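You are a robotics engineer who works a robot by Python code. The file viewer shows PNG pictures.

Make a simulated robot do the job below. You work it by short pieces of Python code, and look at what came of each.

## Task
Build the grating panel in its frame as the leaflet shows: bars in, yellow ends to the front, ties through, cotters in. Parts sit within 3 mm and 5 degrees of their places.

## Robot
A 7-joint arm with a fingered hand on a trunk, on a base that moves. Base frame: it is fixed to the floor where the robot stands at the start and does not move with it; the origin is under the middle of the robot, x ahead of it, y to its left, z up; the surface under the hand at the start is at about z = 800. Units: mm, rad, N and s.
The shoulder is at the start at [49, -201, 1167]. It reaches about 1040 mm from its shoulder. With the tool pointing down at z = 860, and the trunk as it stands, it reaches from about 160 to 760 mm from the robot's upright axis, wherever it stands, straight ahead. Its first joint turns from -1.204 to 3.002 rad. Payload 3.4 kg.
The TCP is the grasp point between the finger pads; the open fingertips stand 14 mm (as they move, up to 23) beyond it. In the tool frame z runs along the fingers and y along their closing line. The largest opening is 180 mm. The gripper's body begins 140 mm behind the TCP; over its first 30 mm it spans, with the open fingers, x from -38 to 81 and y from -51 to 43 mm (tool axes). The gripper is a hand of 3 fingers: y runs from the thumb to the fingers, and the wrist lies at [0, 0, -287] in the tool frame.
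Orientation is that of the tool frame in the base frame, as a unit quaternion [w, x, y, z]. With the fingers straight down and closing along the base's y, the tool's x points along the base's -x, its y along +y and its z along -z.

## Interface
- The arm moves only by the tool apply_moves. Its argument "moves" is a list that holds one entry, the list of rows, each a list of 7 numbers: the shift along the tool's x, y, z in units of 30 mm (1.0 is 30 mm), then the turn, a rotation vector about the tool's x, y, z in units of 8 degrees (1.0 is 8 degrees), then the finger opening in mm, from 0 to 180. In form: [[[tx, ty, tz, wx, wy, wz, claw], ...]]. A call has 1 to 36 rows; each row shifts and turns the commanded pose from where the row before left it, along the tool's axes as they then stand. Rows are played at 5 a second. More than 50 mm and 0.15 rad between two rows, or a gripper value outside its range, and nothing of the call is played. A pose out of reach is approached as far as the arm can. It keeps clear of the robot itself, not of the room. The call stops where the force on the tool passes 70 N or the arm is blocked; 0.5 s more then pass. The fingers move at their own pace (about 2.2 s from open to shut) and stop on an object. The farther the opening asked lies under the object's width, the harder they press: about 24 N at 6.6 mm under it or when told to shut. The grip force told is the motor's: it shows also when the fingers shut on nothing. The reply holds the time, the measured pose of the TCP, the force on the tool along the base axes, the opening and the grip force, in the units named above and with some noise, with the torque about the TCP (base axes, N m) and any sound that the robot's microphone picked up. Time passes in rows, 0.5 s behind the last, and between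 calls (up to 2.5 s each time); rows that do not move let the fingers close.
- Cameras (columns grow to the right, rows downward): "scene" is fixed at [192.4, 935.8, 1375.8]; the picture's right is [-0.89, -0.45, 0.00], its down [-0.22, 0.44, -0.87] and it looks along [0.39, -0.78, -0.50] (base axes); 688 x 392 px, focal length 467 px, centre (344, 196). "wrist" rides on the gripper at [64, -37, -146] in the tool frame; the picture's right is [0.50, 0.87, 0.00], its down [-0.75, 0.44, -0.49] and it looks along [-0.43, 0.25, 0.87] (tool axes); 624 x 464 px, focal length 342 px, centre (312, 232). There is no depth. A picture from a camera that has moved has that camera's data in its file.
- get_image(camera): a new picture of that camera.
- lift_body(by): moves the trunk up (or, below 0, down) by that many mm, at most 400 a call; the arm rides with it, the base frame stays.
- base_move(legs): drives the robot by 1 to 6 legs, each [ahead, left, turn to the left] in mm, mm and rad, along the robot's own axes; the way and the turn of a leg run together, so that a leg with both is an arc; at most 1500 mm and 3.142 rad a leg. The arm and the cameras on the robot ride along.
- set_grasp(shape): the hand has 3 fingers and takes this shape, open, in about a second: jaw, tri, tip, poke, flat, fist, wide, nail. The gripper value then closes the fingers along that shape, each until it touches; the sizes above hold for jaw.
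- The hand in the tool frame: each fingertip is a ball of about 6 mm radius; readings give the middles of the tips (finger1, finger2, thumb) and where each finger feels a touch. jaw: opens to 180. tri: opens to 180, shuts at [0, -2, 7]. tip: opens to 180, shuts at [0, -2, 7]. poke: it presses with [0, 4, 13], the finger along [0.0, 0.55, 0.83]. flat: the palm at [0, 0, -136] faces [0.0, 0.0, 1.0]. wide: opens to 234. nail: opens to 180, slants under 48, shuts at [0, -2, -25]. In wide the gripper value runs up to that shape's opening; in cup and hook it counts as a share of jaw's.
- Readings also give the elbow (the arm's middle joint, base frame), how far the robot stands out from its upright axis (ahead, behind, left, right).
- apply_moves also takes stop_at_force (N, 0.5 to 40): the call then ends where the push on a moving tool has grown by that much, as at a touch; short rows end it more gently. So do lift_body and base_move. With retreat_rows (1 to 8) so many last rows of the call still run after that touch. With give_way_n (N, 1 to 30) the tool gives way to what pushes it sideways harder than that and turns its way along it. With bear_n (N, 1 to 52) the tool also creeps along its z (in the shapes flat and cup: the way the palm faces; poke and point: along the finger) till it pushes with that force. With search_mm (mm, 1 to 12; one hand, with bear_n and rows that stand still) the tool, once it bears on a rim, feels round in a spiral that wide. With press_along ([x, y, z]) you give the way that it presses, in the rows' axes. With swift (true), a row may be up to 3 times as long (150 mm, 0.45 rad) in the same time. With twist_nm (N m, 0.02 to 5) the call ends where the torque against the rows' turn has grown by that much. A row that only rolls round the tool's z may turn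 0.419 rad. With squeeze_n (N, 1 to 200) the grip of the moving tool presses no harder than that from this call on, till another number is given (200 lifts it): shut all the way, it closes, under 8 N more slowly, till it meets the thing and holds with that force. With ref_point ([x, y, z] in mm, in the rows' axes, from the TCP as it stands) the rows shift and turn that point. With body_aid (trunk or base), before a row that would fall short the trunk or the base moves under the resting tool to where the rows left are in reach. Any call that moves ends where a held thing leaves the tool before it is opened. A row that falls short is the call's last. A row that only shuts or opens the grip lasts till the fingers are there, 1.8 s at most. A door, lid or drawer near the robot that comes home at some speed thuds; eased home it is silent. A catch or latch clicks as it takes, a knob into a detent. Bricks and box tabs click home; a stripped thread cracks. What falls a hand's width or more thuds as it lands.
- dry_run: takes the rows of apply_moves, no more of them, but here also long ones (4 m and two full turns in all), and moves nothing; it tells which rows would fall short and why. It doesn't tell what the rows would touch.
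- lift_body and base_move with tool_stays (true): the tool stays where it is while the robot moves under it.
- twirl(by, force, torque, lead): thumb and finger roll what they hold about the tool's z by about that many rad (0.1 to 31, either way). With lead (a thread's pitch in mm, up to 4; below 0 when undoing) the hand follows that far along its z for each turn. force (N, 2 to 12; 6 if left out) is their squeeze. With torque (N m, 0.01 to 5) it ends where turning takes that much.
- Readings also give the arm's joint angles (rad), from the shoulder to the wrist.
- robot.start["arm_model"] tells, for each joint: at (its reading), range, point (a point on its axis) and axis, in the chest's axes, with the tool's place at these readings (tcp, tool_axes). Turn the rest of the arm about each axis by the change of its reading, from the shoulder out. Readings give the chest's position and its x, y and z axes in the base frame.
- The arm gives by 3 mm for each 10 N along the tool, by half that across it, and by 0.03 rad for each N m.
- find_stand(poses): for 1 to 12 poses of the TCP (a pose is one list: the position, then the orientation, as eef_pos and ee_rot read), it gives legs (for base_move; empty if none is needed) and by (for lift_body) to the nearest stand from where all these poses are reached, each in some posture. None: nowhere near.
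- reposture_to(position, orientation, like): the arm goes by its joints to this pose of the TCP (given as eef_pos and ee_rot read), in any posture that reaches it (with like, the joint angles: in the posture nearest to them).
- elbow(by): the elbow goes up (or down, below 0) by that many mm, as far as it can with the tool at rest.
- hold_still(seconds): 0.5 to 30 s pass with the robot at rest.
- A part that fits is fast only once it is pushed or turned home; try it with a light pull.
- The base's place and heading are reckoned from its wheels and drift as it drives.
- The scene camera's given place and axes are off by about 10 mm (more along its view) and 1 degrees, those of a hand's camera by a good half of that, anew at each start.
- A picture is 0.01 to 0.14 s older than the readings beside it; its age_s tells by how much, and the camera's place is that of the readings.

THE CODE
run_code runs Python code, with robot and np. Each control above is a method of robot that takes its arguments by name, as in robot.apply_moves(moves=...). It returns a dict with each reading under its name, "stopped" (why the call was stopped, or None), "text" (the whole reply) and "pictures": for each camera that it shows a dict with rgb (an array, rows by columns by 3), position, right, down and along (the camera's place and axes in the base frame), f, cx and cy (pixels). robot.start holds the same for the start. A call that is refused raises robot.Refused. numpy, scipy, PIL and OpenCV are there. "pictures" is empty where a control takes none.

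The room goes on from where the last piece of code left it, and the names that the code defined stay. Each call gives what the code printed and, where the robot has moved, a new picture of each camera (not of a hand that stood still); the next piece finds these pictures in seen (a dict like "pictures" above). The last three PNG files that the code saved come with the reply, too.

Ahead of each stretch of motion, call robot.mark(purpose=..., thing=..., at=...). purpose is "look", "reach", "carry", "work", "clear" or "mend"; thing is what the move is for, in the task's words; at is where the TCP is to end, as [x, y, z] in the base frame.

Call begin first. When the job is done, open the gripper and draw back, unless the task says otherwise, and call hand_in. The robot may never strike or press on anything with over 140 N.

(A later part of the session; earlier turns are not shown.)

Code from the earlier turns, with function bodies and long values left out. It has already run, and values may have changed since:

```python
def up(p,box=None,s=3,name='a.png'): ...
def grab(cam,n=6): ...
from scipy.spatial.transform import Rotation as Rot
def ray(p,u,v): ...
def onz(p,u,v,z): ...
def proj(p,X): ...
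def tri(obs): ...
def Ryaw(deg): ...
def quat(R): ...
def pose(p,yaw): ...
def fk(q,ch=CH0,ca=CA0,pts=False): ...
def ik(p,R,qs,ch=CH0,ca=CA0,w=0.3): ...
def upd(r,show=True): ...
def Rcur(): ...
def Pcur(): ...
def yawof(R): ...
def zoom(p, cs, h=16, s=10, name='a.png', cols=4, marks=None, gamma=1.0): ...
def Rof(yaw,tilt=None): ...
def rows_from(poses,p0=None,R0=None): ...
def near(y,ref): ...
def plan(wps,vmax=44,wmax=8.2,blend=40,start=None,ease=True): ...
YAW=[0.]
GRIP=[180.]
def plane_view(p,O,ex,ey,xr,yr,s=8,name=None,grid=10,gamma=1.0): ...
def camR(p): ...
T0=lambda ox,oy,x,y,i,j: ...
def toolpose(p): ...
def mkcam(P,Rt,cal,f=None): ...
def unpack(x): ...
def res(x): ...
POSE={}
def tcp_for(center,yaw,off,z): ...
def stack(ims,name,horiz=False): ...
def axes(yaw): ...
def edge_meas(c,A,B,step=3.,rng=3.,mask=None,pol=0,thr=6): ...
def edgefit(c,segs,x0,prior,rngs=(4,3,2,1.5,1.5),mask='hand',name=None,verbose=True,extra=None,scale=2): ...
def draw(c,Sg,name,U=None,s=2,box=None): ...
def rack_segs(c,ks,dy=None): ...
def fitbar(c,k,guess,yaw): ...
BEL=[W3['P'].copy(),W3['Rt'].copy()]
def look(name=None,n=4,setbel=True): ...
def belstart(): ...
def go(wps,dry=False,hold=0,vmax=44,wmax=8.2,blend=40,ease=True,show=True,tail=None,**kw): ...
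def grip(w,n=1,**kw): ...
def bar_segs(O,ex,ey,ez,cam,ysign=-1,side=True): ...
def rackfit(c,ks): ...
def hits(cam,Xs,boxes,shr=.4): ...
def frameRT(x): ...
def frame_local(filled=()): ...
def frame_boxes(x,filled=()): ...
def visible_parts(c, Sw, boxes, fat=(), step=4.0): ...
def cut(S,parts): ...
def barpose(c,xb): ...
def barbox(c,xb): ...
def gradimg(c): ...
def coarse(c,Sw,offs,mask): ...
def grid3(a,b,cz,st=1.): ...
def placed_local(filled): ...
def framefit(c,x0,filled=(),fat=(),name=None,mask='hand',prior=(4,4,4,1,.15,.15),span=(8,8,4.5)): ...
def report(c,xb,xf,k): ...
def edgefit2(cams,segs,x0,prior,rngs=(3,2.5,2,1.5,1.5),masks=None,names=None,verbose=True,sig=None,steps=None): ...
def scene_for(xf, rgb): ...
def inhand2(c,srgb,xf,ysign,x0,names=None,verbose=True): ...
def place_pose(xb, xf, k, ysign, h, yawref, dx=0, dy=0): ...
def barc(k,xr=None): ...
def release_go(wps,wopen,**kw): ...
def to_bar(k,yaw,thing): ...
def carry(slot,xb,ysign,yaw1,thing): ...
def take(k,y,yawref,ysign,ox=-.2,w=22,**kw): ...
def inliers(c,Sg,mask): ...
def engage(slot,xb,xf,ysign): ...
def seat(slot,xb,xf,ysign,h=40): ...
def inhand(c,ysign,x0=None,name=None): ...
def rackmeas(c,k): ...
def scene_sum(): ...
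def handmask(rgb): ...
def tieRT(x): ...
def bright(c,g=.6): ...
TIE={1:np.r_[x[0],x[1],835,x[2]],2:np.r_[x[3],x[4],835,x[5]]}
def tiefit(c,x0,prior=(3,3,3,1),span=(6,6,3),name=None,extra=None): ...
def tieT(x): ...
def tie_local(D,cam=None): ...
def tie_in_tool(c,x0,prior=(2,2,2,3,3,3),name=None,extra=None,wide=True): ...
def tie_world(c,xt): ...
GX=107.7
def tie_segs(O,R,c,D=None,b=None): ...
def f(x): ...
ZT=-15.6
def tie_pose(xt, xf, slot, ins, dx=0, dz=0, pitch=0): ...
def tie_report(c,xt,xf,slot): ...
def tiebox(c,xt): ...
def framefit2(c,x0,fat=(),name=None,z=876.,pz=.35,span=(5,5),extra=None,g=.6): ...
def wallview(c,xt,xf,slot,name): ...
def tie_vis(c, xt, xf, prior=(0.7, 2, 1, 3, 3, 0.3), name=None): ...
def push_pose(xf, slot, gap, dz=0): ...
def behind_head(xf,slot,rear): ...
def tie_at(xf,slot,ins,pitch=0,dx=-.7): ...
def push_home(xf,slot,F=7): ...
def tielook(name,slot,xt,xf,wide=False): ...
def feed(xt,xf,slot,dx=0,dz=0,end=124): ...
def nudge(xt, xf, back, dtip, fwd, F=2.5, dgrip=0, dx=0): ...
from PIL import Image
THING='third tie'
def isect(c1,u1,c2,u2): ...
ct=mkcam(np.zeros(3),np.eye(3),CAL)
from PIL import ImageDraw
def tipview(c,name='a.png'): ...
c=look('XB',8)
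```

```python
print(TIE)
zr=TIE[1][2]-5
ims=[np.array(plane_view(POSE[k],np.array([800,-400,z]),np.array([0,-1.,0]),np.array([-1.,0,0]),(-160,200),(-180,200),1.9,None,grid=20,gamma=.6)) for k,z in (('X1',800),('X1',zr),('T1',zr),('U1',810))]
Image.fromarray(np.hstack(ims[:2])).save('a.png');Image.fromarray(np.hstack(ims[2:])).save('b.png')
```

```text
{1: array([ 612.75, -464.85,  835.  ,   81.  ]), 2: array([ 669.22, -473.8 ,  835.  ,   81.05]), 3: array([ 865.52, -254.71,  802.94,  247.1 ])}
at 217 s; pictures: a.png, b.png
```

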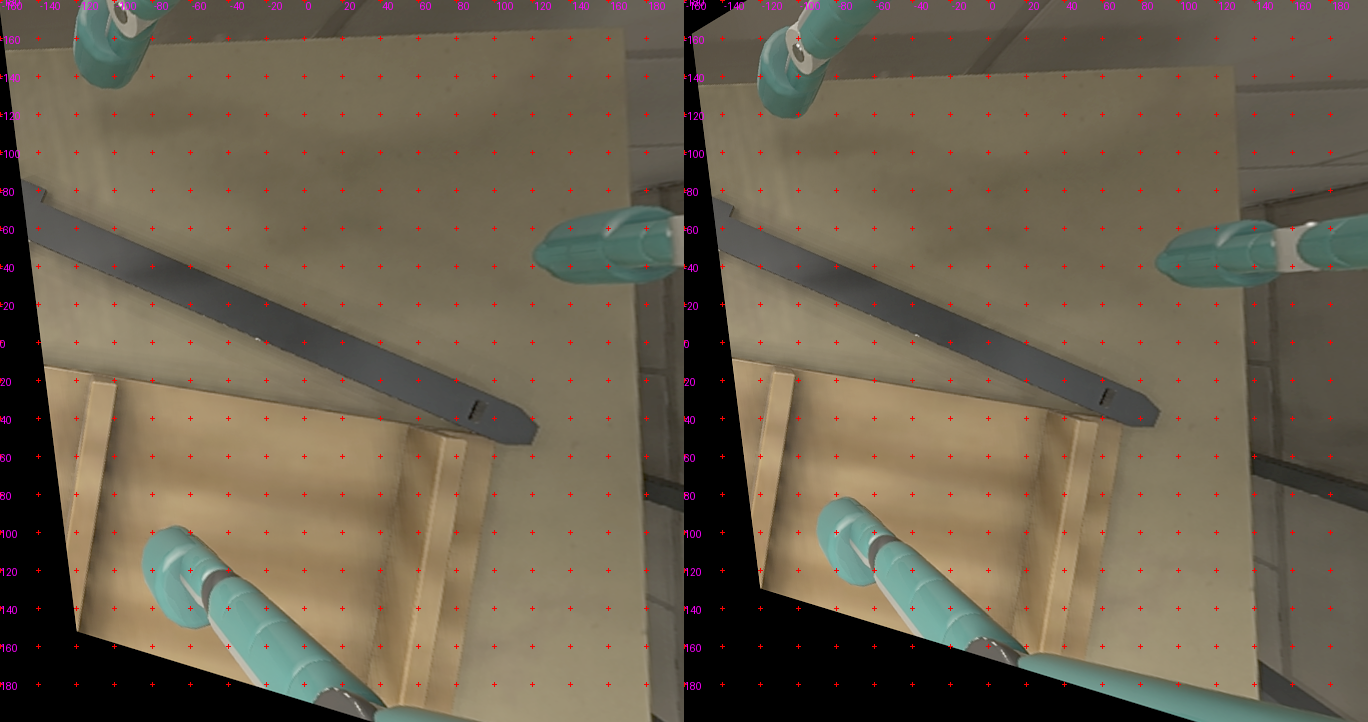

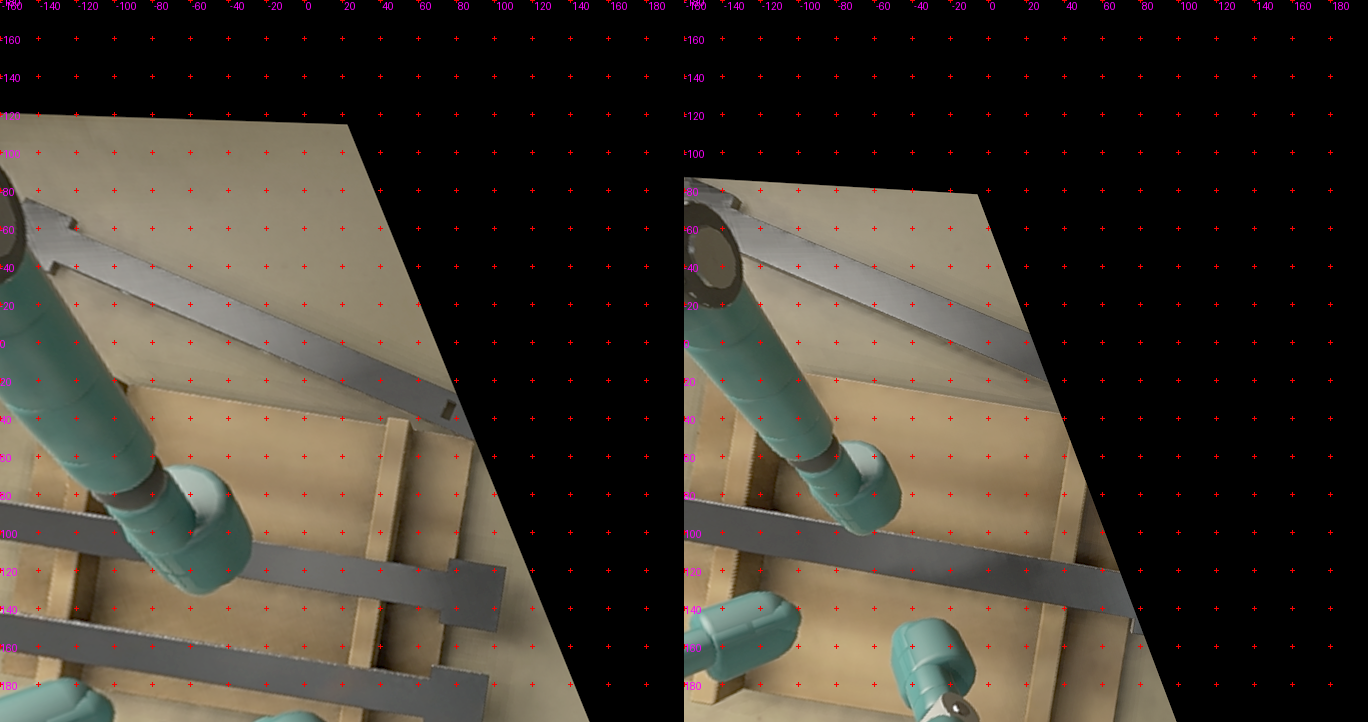

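```python
BEL[0]=(c['P']+c['read'][0])/2;BEL[0][2]=781.2;GRIP[0]=0
Pd=tcp_for(np.array([846,-525.]),235,(-1,-10),781.2);print(Pd)
go([(Pd,235,0,(0,0,0))],vmax=13,dry=True)
robot.mark(purpose='mend',thing=THING,at=[float(v) for v in Pd])
r=go([(Pd,235,0,(0,0,0))],vmax=13,bear_n=2)
BEL[0]=Pcur();BEL[1]=Rcur()
c=look('XC',8)
x=tie_in_tool(c,np.array([0,-10,-25.5,0,0,0]),prior=(10,3,.5,3,.1,.1),wide=True,name='a.png')
O,R=tie_world(c,x);print(O,O+GX*R[:,0],np.degrees(np.arctan2(R[1,0],R[0,0]))%360)
plane_view(c,np.array([800,-500,802.]),np.array([0,-1.,0]),np.array([-1.,0,0]),(-120,200),(-170,120),3,'b.png',grid=20,gamma=.6)
```

```text
[ 854.77 -529.92  781.2 ]
14 rows
every row is in reach
fingertips at the last pose, as now bent (base frame): [[863.0, -528.0, 807.0], [854.0, -541.0, 809.0], [836.0, -516.0, 808.0]]
t 220.5 pos [853.7, -529.5, 782.6] yaw -124.97 tilt [ 0.05 -0.1 ] F [0.0, 1.3, 2.6] T [0.0, 0.03, -0.02] w 8.2 gf 15.7 stop None
    fingertips: [[-6.9, 8.9, -27.4], [2.5, -3.4, -32.6], [0.0, -16.4, -26.3]] | touch: [[-7.8, 4.7, -22.6], -, [-4.1, -15.1, -20.1]] | joint angles: [1.552, 0.606, -1.613, 0.41, -1.515, 1.431, -2.731] | joints allow a turn about the tool's z of: [5.76, -0.175]
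cam TCP [ 854.72 -529.6   783.84] yaw -125.08 tilt [-0.   -0.19] minus belief [ 1.02 -0.1   1.24] [-0.08  0.06 -0.11]
fit [  0.63 -10.59 -25.49  -3.03   4.01  -0.  ] sd [8.08 0.56 0.46 0.06 0.1  0.1 ] n 39 med|r| 0.56
[16, 15, 14, 14, 14, 13, 13, 11]
[ 912.73 -438.35  816.56] [ 846.42 -522.91  809.31] 231.89763252232598
at 220 s; pictures: scene, wrist, a.png, b.png
```

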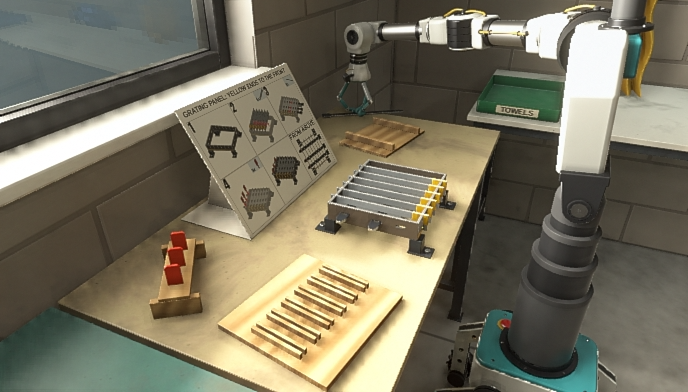

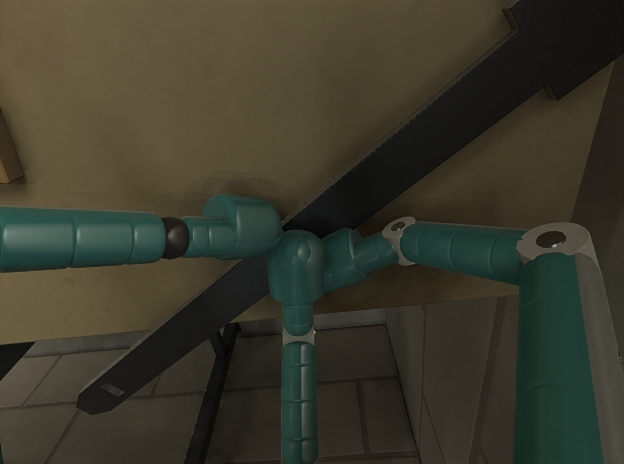

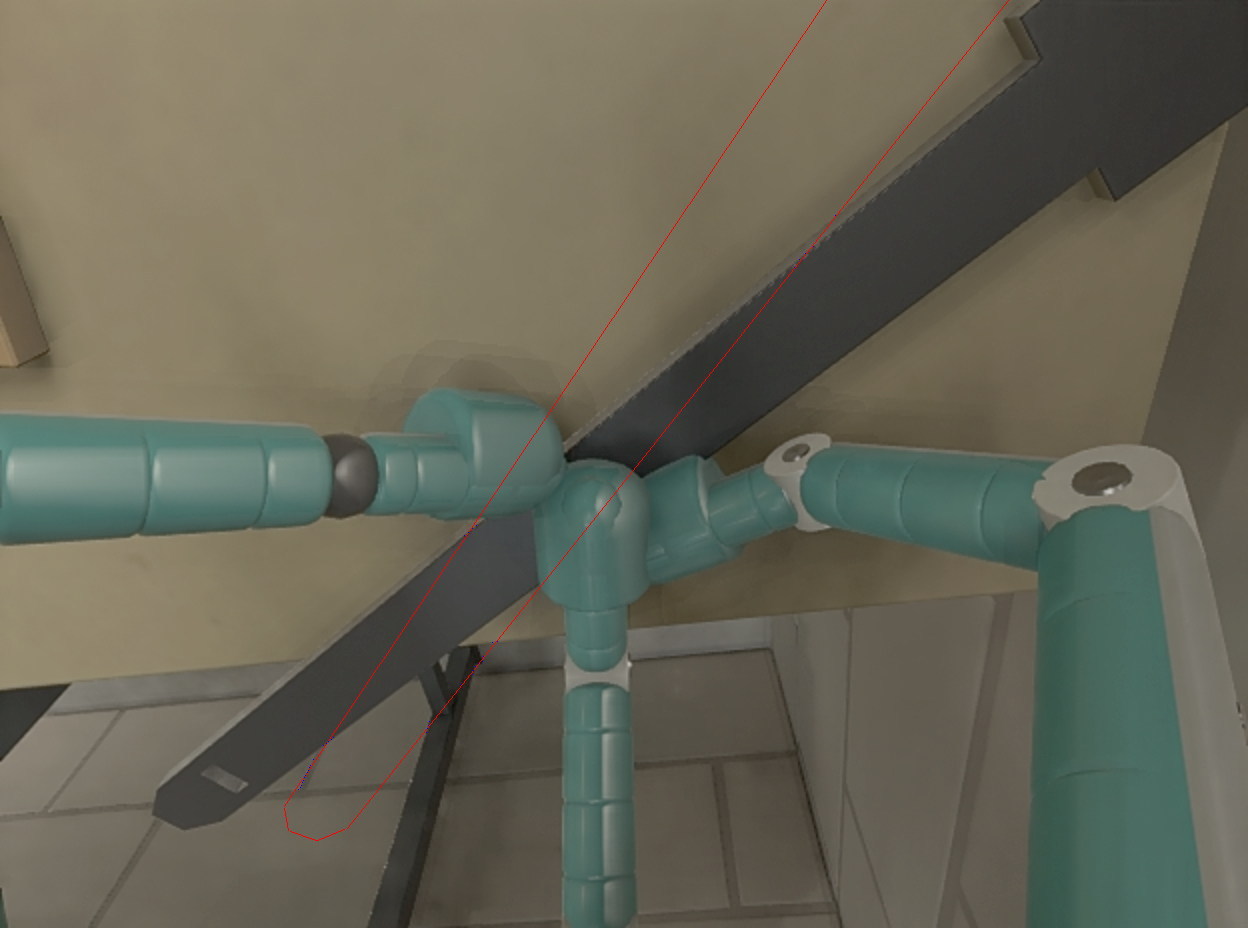

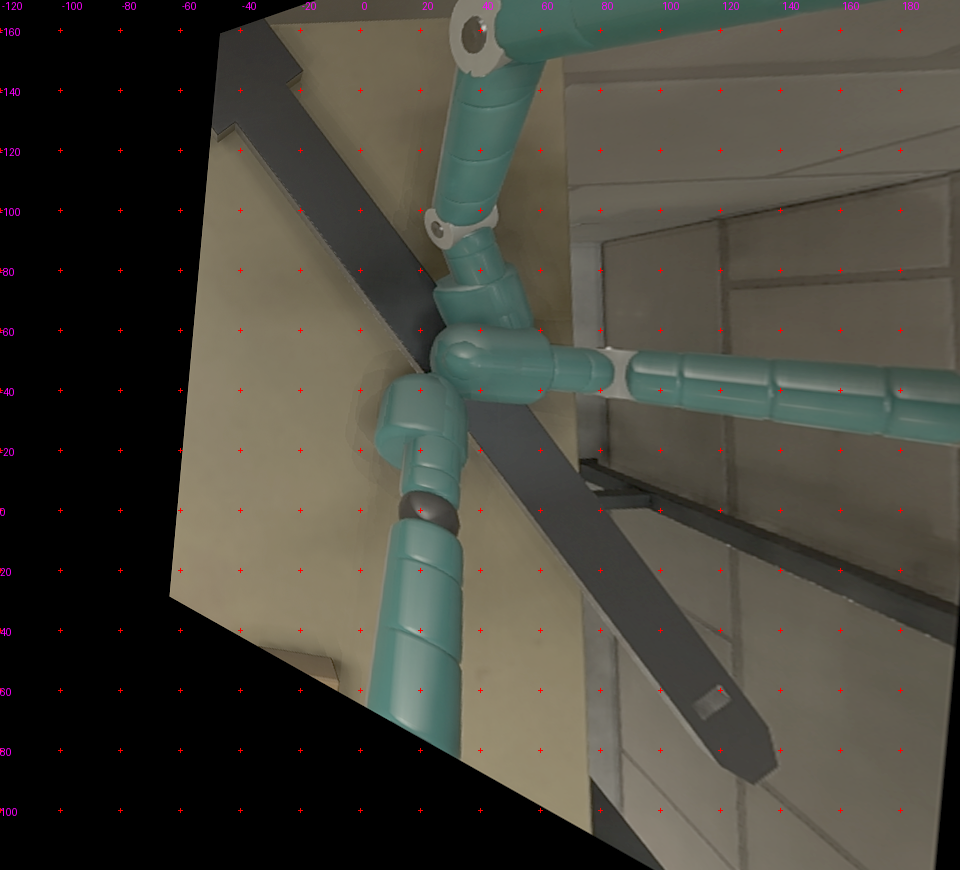

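```python
x3=tiefit(c,np.array([933.5,-467,807,216.8]),prior=(3,3,2,1),span=(6,6,2));O,R=tieRT(x3);print(c['Rt'].T@(O+GX*R[:,0]-c['P']))
P=BEL[0]+[0,0,6]
robot.mark(purpose='mend',thing=THING,at=[float(v) for v in P])
r=go([(P,235,0,(0,0,0))],vmax=2,hold=3,ease=False)
c=look('XD',8)
x=tiefit(c,x3,prior=(3,3,6,1),span=(4,4,6),name='a.png')
```

```text
coarse [-2.  -1.  -0.5] 0.114 0.111
fit [ 930.81 -467.6   807.38  216.96] sd [0.09 0.04 0.15 0.01] n 285 med|r| 0.10
[ -8.06  -6.53 -23.53]
t 222.1 pos [855.7, -530.4, 786.6] yaw -124.97 tilt [ 0.05 -0.1 ] F [-0.1, 0.6, -2.2] T [-0.04, 0.0, -0.02] w 7.1 gf 16.1 stop None
    mean force: [0.12, -0.31, -2.56] | fingertips: [[-6.9, 8.9, -27.4], [1.8, -4.7, -33.0], [0.2, -15.9, -25.2]] | touch: [[-9.6, 5.2, -23.7], -, [-4.6, -14.9, -18.8]] | joint angles: [1.559, 0.613, -1.614, 0.422, -1.517, 1.436, -2.724] | joints allow a turn about the tool's z of: [5.76, -0.175]
cam TCP [ 854.38 -530.04  786.95] yaw -125.05 tilt [ 0.08 -0.13] minus belief [-0.35 -0.45 -2.89] [-0.13 -0.08 -0.05]
coarse [-2.  3.  3.] 0.039 0.039
fit [ 932.5  -470.23  812.4   214.72] sd [0.12 0.05 0.17 0.01] n 266 med|r| 0.18
at 222 s; pictures: scene, wrist, a.png
```

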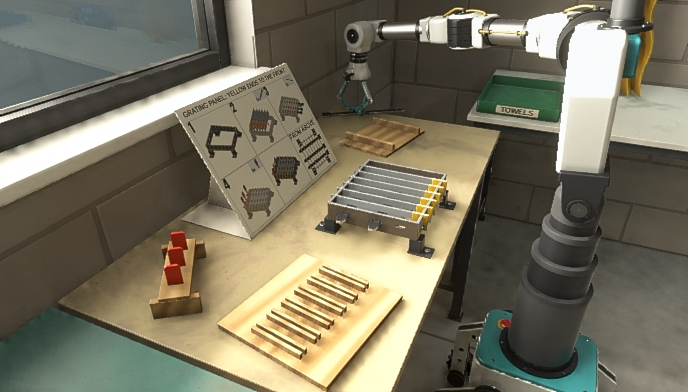

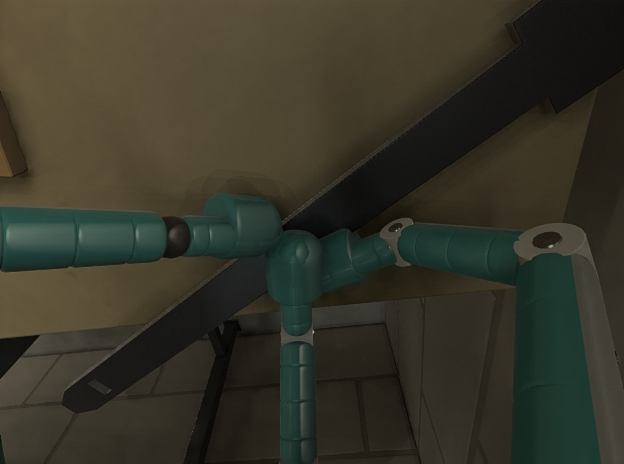

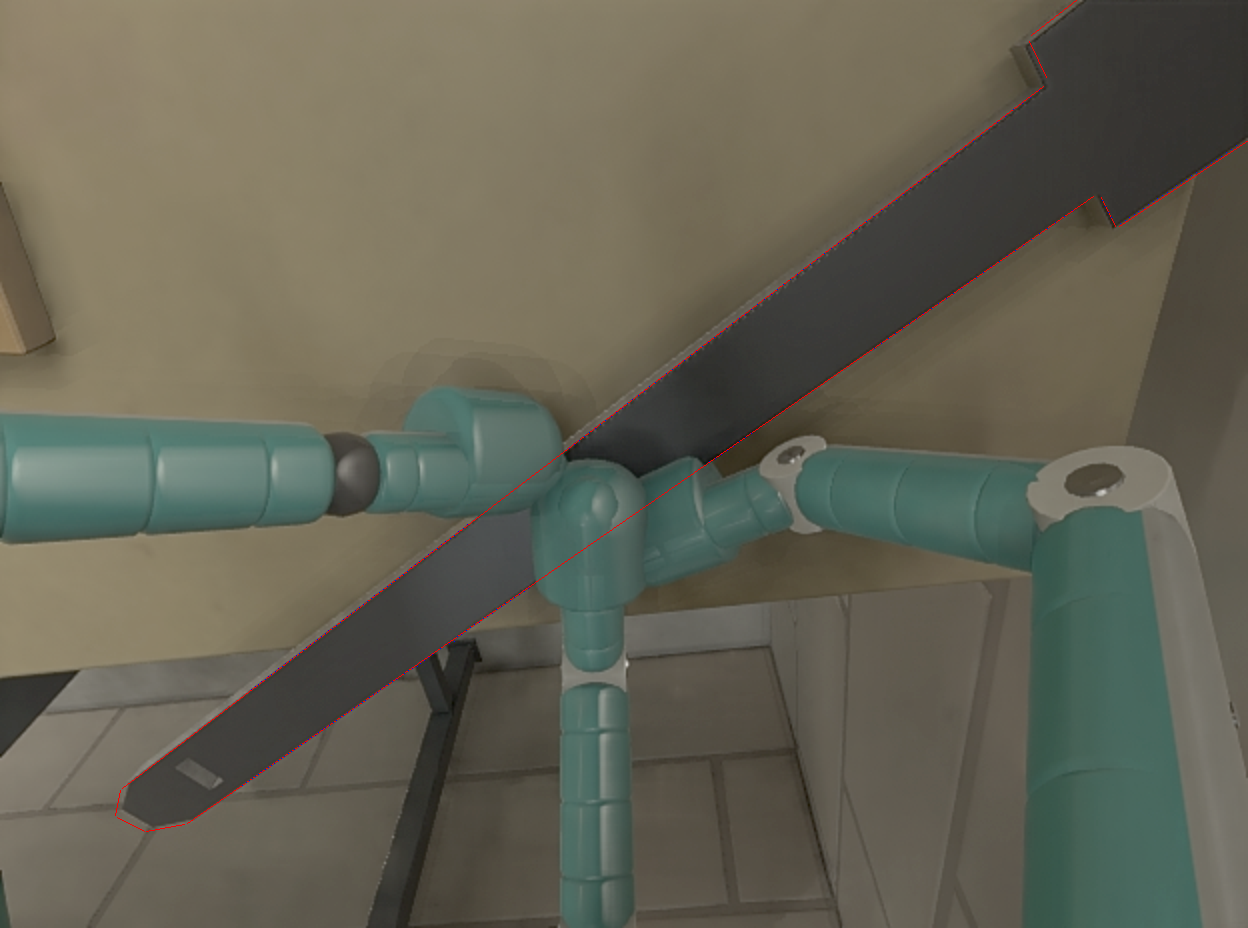

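```python
xt=tie_in_tool(c,np.array([-8,-6.5,-24,-20.2,0,0]),prior=(3,3,3,3,3,3),wide=True);print('before',xt)
P=np.array([815,-480,832.])
robot.mark(purpose='carry',thing=THING,at=[692.,-362.,811.])
r=go([(BEL[0]+[-4,8,34],235,0,(0,0,0)),(P,218,0,(0,0,0))],vmax=13,wmax=4,blend=25)
c=look('XE',8)
xt=tie_in_tool(c,xt,prior=(3,3,3,3,3,3),wide=True,name='a.png');print(xt)
```

```text
fit [ -6.4   -6.24 -23.13 -20.76  -1.17   2.71] sd [0.14 0.2  0.37 0.05 0.12 0.41] n 284 med|r| 0.15
[292, 292, 292, 292, 292, 292, 292, 292]
before [ -6.4   -6.24 -23.13 -20.76  -1.17   2.71]
t 225.1 pos [815.0, -478.6, 833.5] yaw -141.72 tilt [-0.04  0.47] F [-0.1, 0.9, -2.4] T [0.01, -0.04, -0.03] w 6.8 gf 16.1 stop None
    fingertips: [[-8.6, 9.3, -26.8], [0.6, -5.0, -32.6], [0.2, -15.9, -25.2]] | touch: [[-10.3, 4.6, -23.7], -, [-4.4, -16.1, -18.6]] | joint angles: [1.635, 0.785, -1.618, 0.885, -1.543, 1.496, -2.143] | joints allow a turn about the tool's z of: [5.061, -0.698]
cam TCP [ 814.18 -479.36  833.93] yaw -141.80 tilt [0.06 0.45] minus belief [-0.82  0.64  1.93] [ 0.45 -0.07  0.21]
fit [ -6.47  -6.01 -22.77 -22.38  -4.37   3.56] sd [0.09 0.15 0.3  0.04 0.08 0.29] n 300 med|r| 0.11
[317, 317, 317, 317, 317, 317, 317, 317]
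[ -6.47  -6.01 -22.77 -22.38  -4.37   3.56]
at 225 s; pictures: scene, wrist, a.png
```

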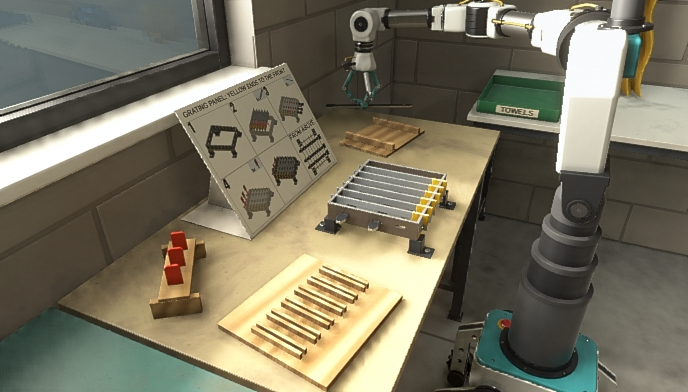

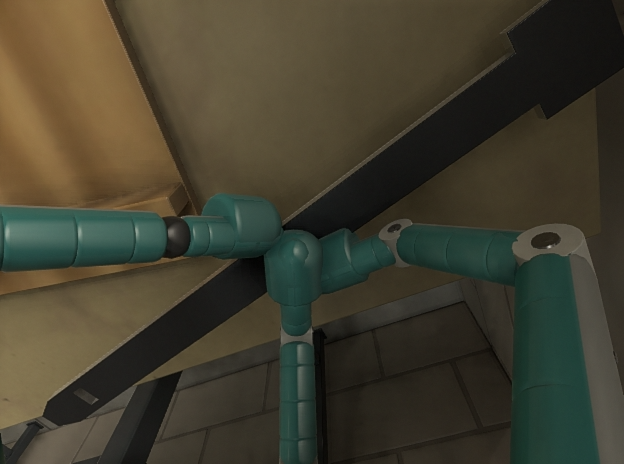

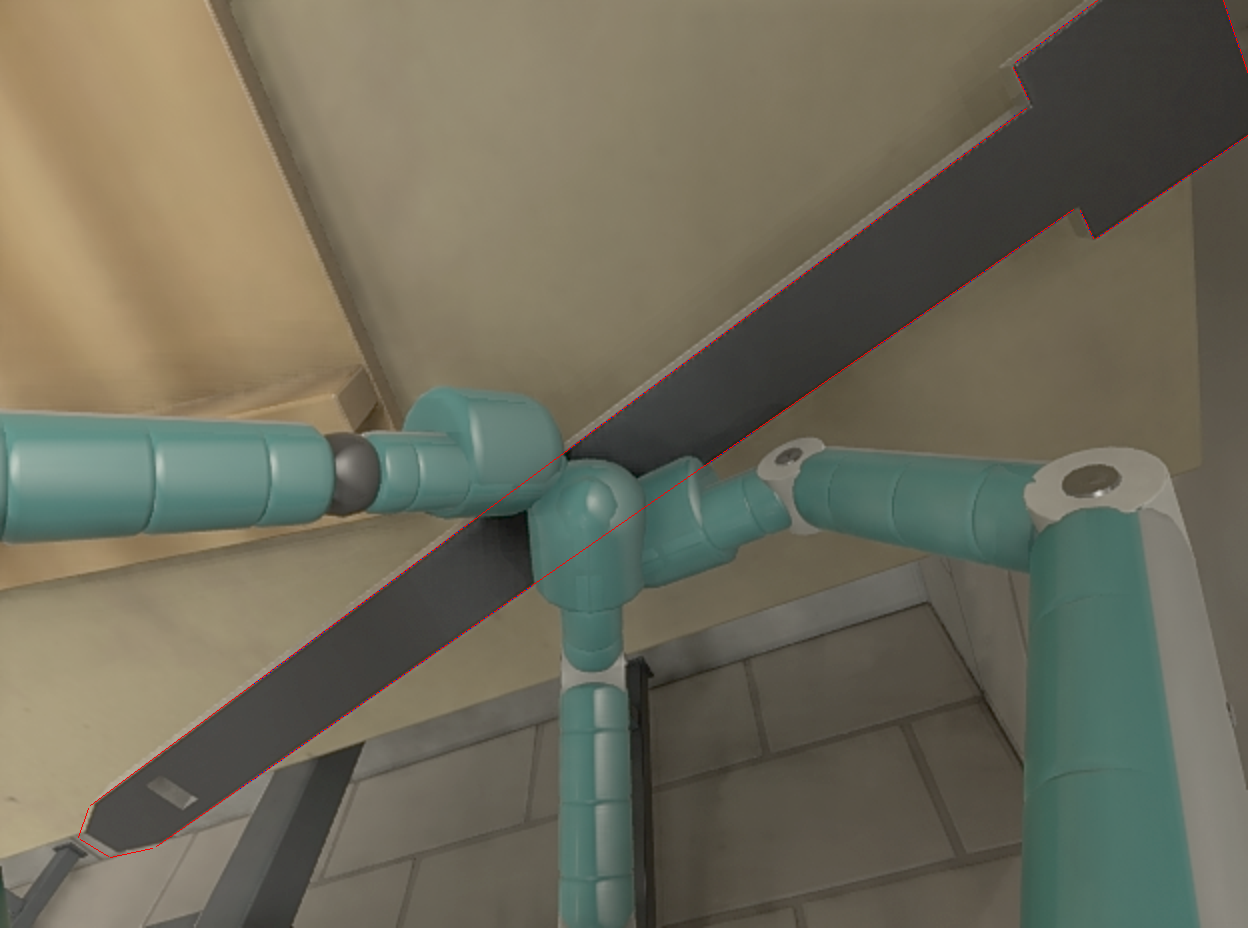

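```python
P=tcp_for(np.array([688,-360.]),105,(-6.5,-6),842);print(P)
wps=[(np.array([770,-435,852.]),178,0,(0,0,0)),(P+[0,0,10],112,0,(0,0,0)),(P,105,0,(0,0,0))]
go(wps,dry=True,vmax=20)
r=go(wps,vmax=20,wmax=7,blend=25)
c=look('XF',8)
xt=tie_in_tool(c,xt+[0,0,0,-1,-3,0],prior=(3,3,3,3,3,3),wide=True,name='a.png');print(xt)
O,R=tie_world(c,xt);print(O,O+GX*R[:,0],O+270*R[:,0],np.degrees(np.arctan2(R[1,0],R[0,0])))
```

```text
[ 683.89 -367.83  842.  ]
16 rows
every row is in reach
fingertips at the last pose, as now bent (base frame): [[674.0, -362.0, 868.0], [690.0, -368.0, 874.0], [700.0, -364.0, 867.0]]
t 229.0 pos [683.5, -366.5, 842.0] yaw 104.86 tilt [ 0.2 -0.3] F [1.2, 0.1, -3.2] T [-0.03, 0.04, 0.03] w 6.4 gf 15.7 stop None
    fingertips: [[-8.6, 9.3, -26.8], [0.9, -5.0, -34.3], [0.2, -15.9, -25.2]] | touch: [[-10.1, 4.5, -23.5], -, [-4.1, -14.9, -19.0]] | joint angles: [1.677, 0.969, -1.651, 1.59, -1.581, 1.496, 0.358] | joints allow a turn about the tool's z of: [2.618, -3.316]
cam TCP [ 683.79 -367.12  842.32] yaw 104.81 tilt [ 0.13 -0.29] minus belief [-0.1   0.72  0.32] [-0.29 -0.13 -0.19]
fit [ -6.76  -5.12 -21.02 -22.72  -4.6    3.83] sd [0.1  0.16 0.32 0.04 0.09 0.3 ] n 306 med|r| 0.19
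[291, 291, 291, 291, 291, 291, 291, 291]
[ -6.76  -5.12 -21.02 -22.72  -4.6    3.83]
[ 672.21 -465.54  855.17] [ 686.96 -359.17  863.3 ] [ 709.19 -198.87  875.56] 82.1042487868393
at 229 s; pictures: scene, wrist, a.png
```

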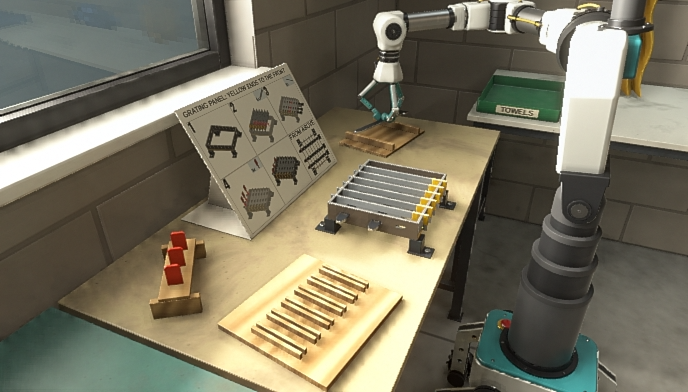

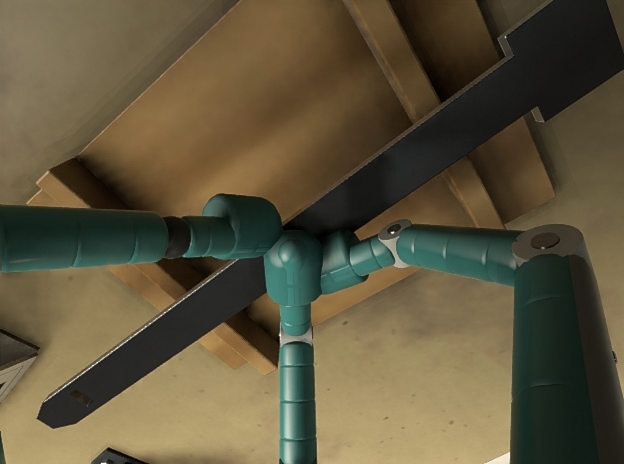

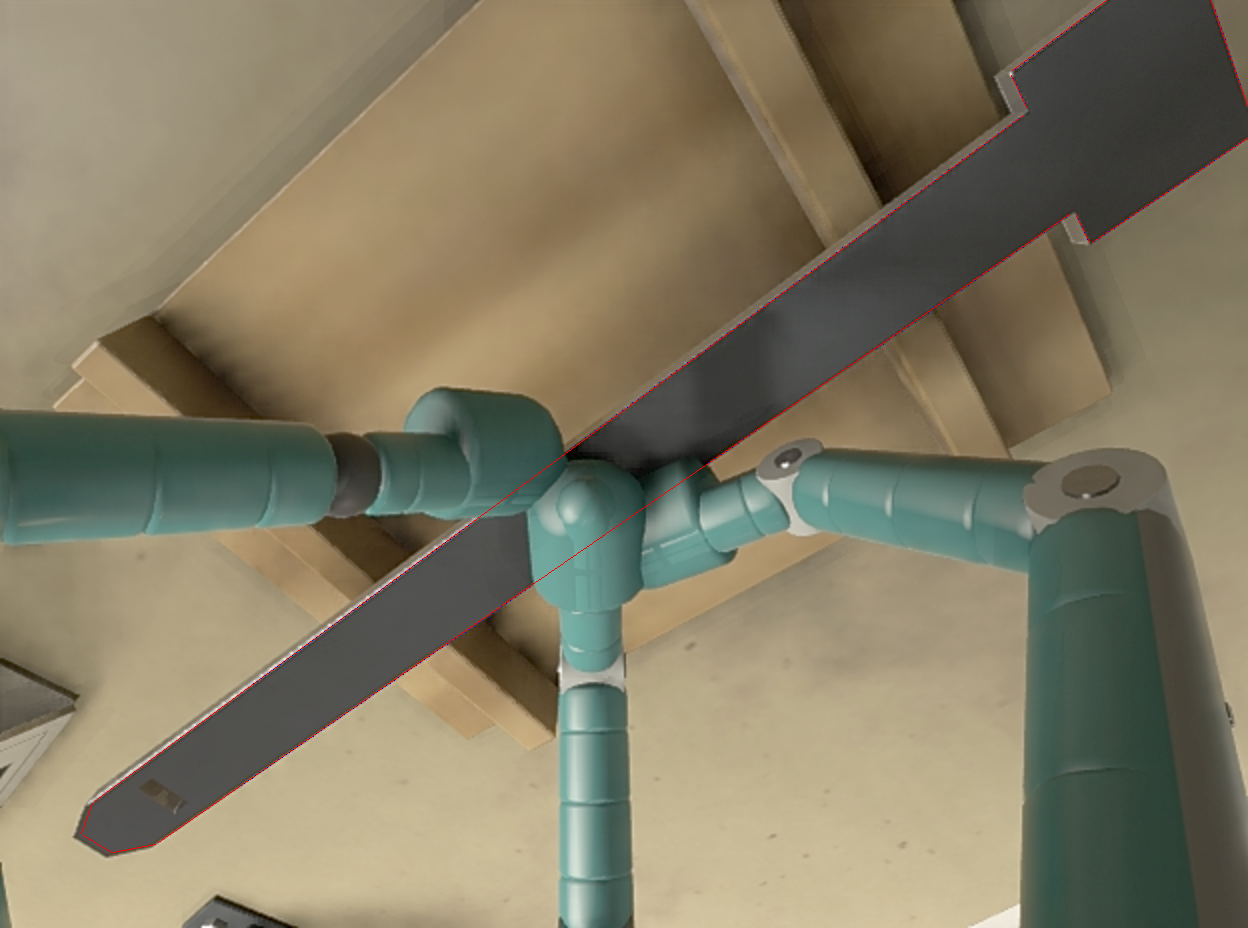

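```python
xt=tie_in_tool(c,np.array([-6.5,-5.8,-22.4,-22.7,-5.3,3.6]),prior=(3,3,.3,3,3,3),wide=False);print(xt)
Rw=Rot.from_euler('Z',82,degrees=True).as_matrix();Ot,Rt_=tieT(xt);Rt=Rw@Rt_.T
def rackpose(z):
    Ow=np.array([687,-360,z])-GX*Rw[:,0];P=Ow-Rt@Ot;y=near(yawof(Rt),100);t=np.degrees(Rot.from_matrix(Rt@Ryaw(y).T).as_rotvec());return (P,y,0,t)
a=rackpose(841);b=rackpose(832);print(a,b)
robot.mark(purpose='carry',thing=THING,at=[float(v) for v in rackpose(835)[0]])
p1,_=plan([a],vmax=5,wmax=1.6,start=belstart(),ease=False);p2,en=plan([b],vmax=1.5,start=np.r_[a[0],a[1],0,a[3]],ease=False)
rows=rows_from(p1+p2,BEL[0],BEL[1]);print(len(rows))
r=upd(robot.apply_moves(moves=[rows],stop_at_force=3));YAW[0]=en[3];BEL[0]=Pcur();BEL[1]=Rcur()
c=look('XG',8)
x3=tiefit(c,np.array([672,-466.6,835,82]),prior=(3,3,2,1),span=(5,5,2),name='a.png')
```

```text
fit [ -6.8   -5.36 -21.49 -22.76  -4.69   3.49] sd [0.1  0.12 0.22 0.04 0.08 0.25] n 305 med|r| 0.21
[282, 282, 282, 282, 267]
[ -6.8   -5.36 -21.49 -22.76  -4.69   3.49]
(array([ 684.57, -369.83,  820.16]), np.float64(104.54506922136699), 0, array([-5.13, -2.79,  0.07])) (array([ 684.57, -369.83,  811.16]), np.float64(104.54506922136699), 0, array([-5.13, -2.79,  0.07]))
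12
t 231.7 pos [685.3, -371.3, 813.3] yaw 104.65 tilt [ 2.77 -5.03] F [0.2, 0.3, -1.8] T [-0.04, 0.01, 0.0] w 6.4 gf 15.7 stop stopped in row 11: the force on the tool changed by as much as was asked; the commanded pose now lies on the row's line, as far along as the tool got
    fingertips: [[-8.6, 9.3, -26.8], [0.9, -5.0, -34.3], [0.2, -15.9, -25.2]] | touch: [[-10.0, 4.1, -23.7], -, [-4.0, -15.6, -19.3]] | joint angles: [1.656, 0.951, -1.681, 1.634, -1.693, 1.468, 0.433] | joints allow a turn about the tool's z of: [2.618, -3.316] | stopped in row 11: the force on the tool changed by as much as was asked; the commanded pose now lies on the row's line, as far along as the tool got
cam TCP [ 685.67 -371.08  814.79] yaw 104.65 tilt [ 2.69 -5.  ] minus belief [0.37 0.22 1.49] [ 0.03  0.08 -0.01]
coarse [ 1. -1.  1.] 0.118 0.106
fit [ 673.08 -467.93  836.06   81.95] sd [0.06 0.08 0.13 0.01] n 298 med|r| 0.19
at 232 s; pictures: scene, wrist, a.png
```

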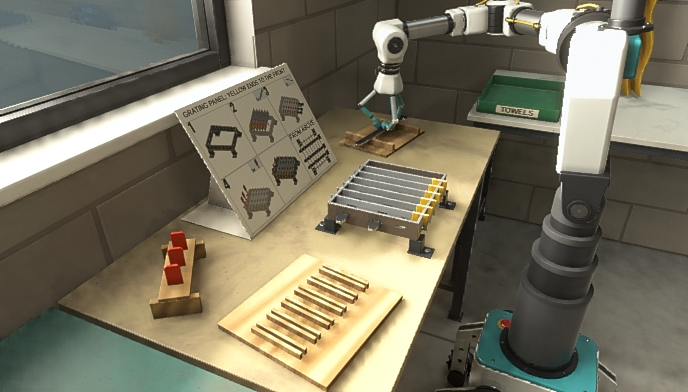

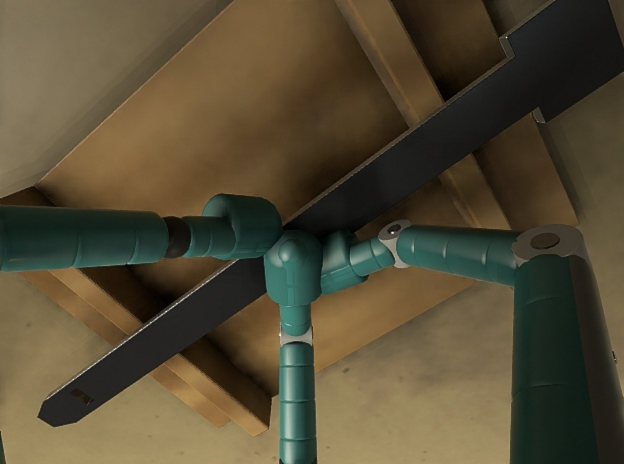

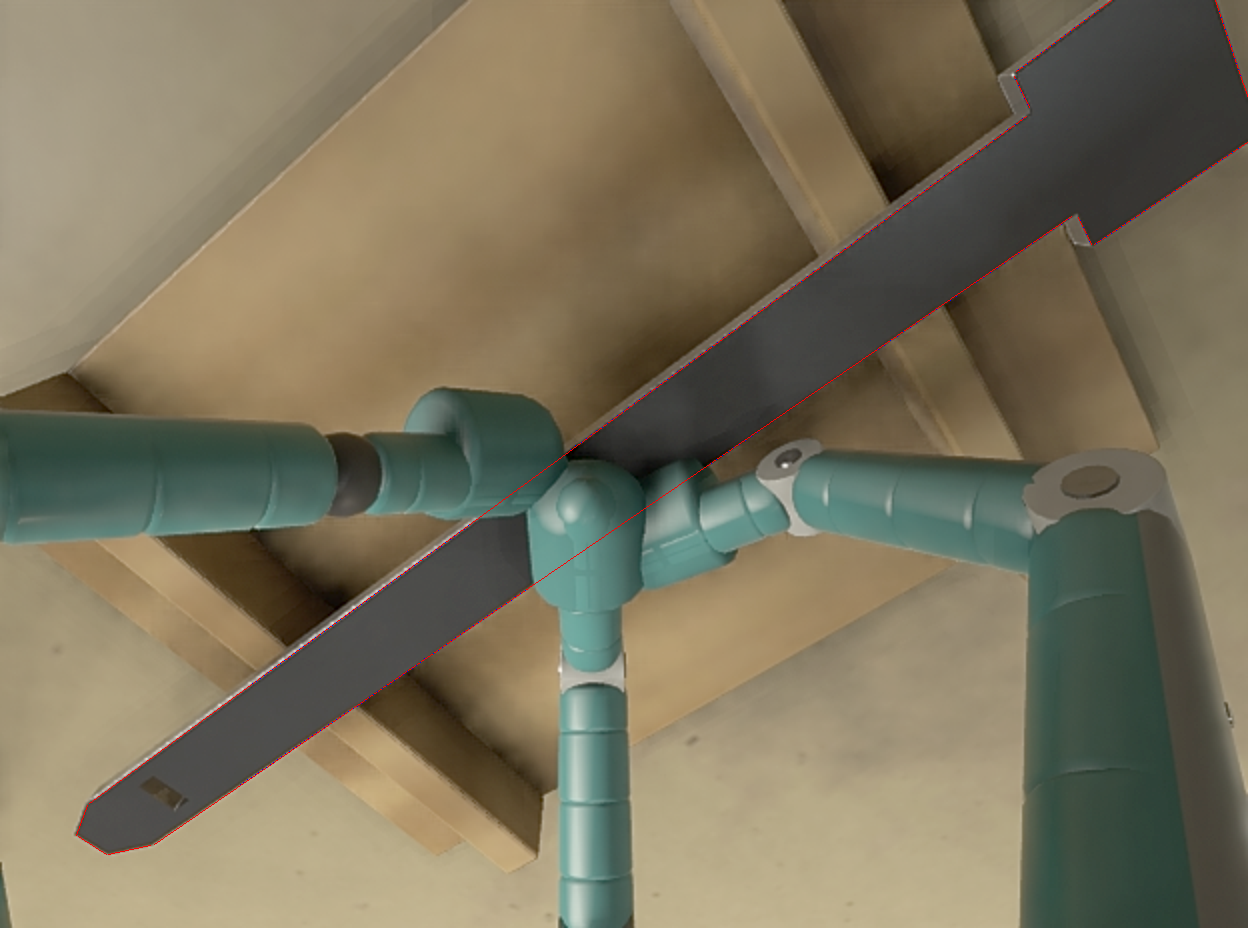

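```python
O,R=tieRT(x3);com=O+GX*R[:,0];BEL[0]=(c['P']+c['read'][0])/2
Pt=tcp_for(com,82,(-.8,-6.8),880)
robot.mark(purpose='mend',thing=THING,at=[float(v) for v in Pt])
st=belstart();t0=st[5:]
def RR(y,t): return Rot.from_rotvec(np.radians(t)).as_matrix()@Ryaw(y)
p=BEL[0]
poses=[(p+[-.5,1.5,2],RR(97,t0),32),(p+[-1,3.5,8],RR(89.5,t0*.9),42),(p+[-2,5,22],RR(83,t0*.6),42),((p+Pt)/2+[0,0,10],RR(82,t0*.25),42),(Pt-[0,0,6],RR(82,t0*0),42),(Pt,RR(82,t0*0),42)]
r=upd(robot.apply_moves(moves=[rows_from(poses,BEL[0],BEL[1])]));YAW[0]=82;BEL[0]=Pt.copy();BEL[1]=Ryaw(82)
r=upd(robot.set_grasp(shape='jaw'));GRIP[0]=180
c=look('XH',8)
```

```text
t 233.2 pos [682.5, -359.8, 878.6] yaw 82.13 tilt [ 0.15 -0.17] F [0.5, -0.4, 0.0] T [-0.02, -0.01, -0.02] w 41.6 gf 0.0 stop None
    fingertips: [[24.3, 12.7, -25.3], [-23.7, 13.8, -25.9], [0.0, -27.1, -23.4]] | joint angles: [1.703, 0.965, -1.59, 1.607, -1.564, 1.574, 0.773] | joints allow a turn about the tool's z of: [2.094, -3.665]
t 234.1 pos [682.6, -359.8, 878.6] yaw 82.13 tilt [ 0.15 -0.17] F [-0.7, -0.4, -0.1] T [-0.04, 0.0, 0.0] w 176.1 gf 0.0 stop None
    fingertips: [[81.1, 47.0, 7.5], [-80.3, 45.5, 8.3], [0.2, -93.8, 7.8]] | joint angles: [1.703, 0.965, -1.59, 1.606, -1.564, 1.574, 0.773]
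cam TCP [ 682.12 -358.64  878.13] yaw 82.22 tilt [ 0.19 -0.06] minus belief [ 0.8   2.5  -1.87] [-0.06 -0.19  0.22]
at 234 s; pictures: scene, wrist
```

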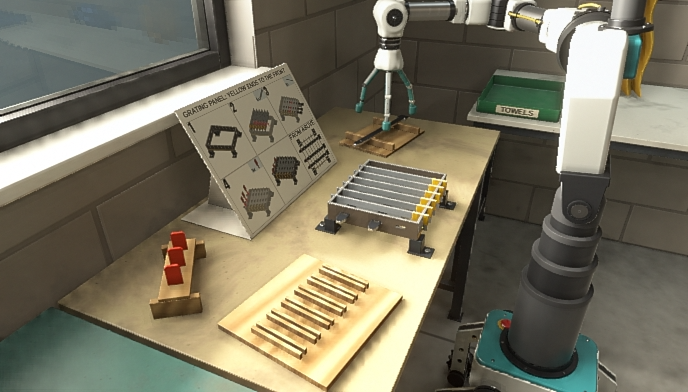

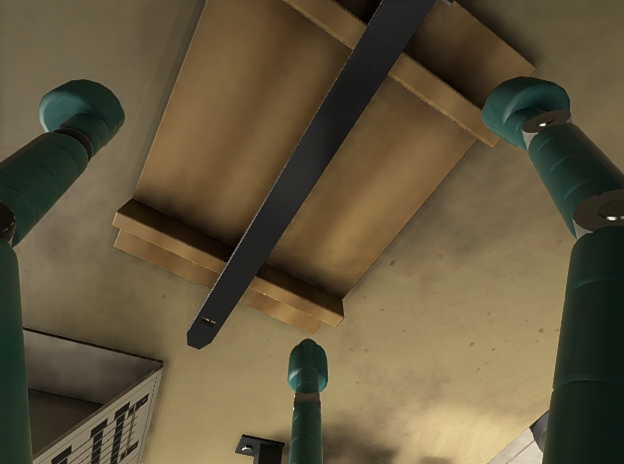

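```python
x3=tiefit(c,np.array([673,-468,835,82]),prior=(3,3,.05,1),span=(6,6,0),name='a.png')
O,R=tieRT(x3);com=O+GX*R[:,0];print(com,c['Rt'].T@(com-c['P']))
plane_view(c,O,R[:,0],-R[:,1],(-35,285),(-25,25),4.5,'b.png',grid=10,gamma=.6)
for k in ('U1','U2','U3'):
    cc=POSE[k];print(k,cc['P'],cc['read'][0],yawof(cc['Rt']),cc['tips'].tolist())
O2,R2=tieRT(TIE[2]);print(O2+GX*R2[:,0])
print(ZT)
```

```text
coarse [ 2. -4.  0.] 0.068 0.067
fit [ 671.27 -470.22  834.99   80.82] sd [0.06 0.28 0.05 0.02] n 278 med|r| 0.20
[ 688.46 -363.9   834.99] [ 4.33 -6.85 43.17]
U1 [ 680.71 -367.61  900.82] [ 680.6 -368.   901.5] 80.74397194744606 [[22.5, 13.0, 8.7], [-21.7, 13.1, 7.9], [-0.3, -26.1, 7.6]]
U2 [ 682.32 -367.14  841.59] [ 681.8 -366.9  841.3] 80.23621066831387 [[22.5, 13.0, 8.7], [-21.4, 12.2, 6.8], [0.2, -25.4, 7.1]]
U3 [ 680.76 -366.64  864.66] [ 680.7 -366.6  864.5] 80.26791390777042 [[3.1, 2.9, 5.8], [-7.4, 2.3, 3.8], [0.3, -23.3, 7.1]]
[ 685.97 -367.41  835.  ]
-15.6
at 234 s; pictures: a.png, b.png
```

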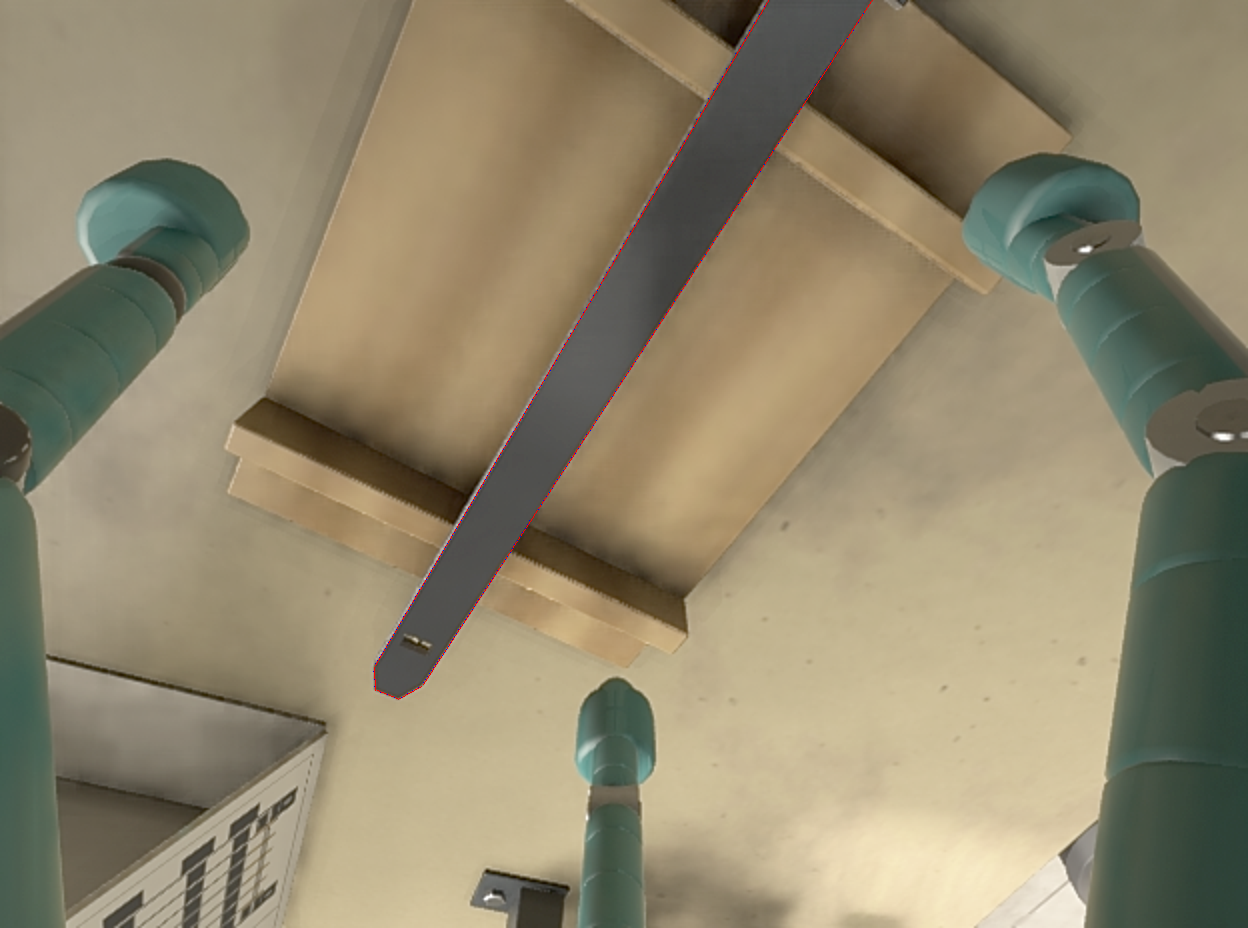

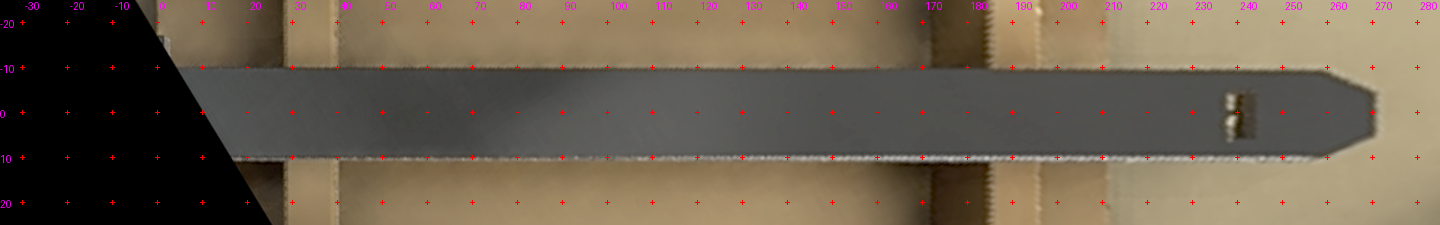

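```python
com=O+(GX+.6)*R[:,0];Y3=x3[3]
P=tcp_for(com,Y3,(-.8,-6.8),841.5)
robot.mark(purpose='reach',thing=THING,at=[float(P[0]),float(P[1]),838.5])
p0=BEL[0].copy();Pm=np.r_[P[:2],862]
poses=[(p0+(Pm-p0)*k/8,Ryaw(82.2+(Y3-82.2)*k/8),36) for k in range(1,9)]+[(np.r_[P[:2],z],Ryaw(Y3),36) for z in (857,850,844.5,841.5)]
r=upd(robot.apply_moves(moves=[rows_from(poses,BEL[0],BEL[1])]));YAW[0]=Y3;GRIP[0]=36;BEL[0]=P.copy();BEL[1]=Ryaw(Y3)
c=look('XI',8)
x=tie_in_tool(c,np.array([-.8,-6.8,6.5,0,0,0]),prior=(3,3,3,3,.3,.3),wide=False,name='a.png')
x=tie_in_tool(POSE['U2'],np.array([-.8,-6.8,6.5,0,0,0]),prior=(3,3,3,3,.3,.3),wide=False)
```

```text
t 237.0 pos [682.1, -365.1, 843.6] yaw 80.76 tilt [0.09 0.07] F [0.2, 0.5, -0.4] T [-0.01, 0.01, 0.01] w 36.9 gf 0.0 stop None
    fingertips: [[20.9, 12.0, 7.0], [-20.6, 11.8, 7.4], [0.4, -24.1, 6.6]] | joint angles: [1.648, 0.97, -1.604, 1.599, -1.592, 1.518, 0.785] | joints allow a turn about the tool's z of: [2.094, -3.665]
cam TCP [ 681.42 -364.01  845.01] yaw 80.61 tilt [-0.01  0.  ] minus belief [-0.3  -1.    3.51] [ 0.    0.01 -0.2 ]
fit [-6.73 -6.42  8.63  0.25  1.11 -0.14] sd [0.85 0.06 0.29 0.03 0.16 0.3 ] n 304 med|r| 0.13
[298, 297, 297, 297, 293]
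fit [-4.1  -5.82  5.64  0.21  0.93 -0.14] sd [0.14 0.05 0.23 0.02 0.11 0.28] n 302 med|r| 0.13
[306, 293, 293, 292, 284]
at 237 s; pictures: scene, wrist, a.png
```

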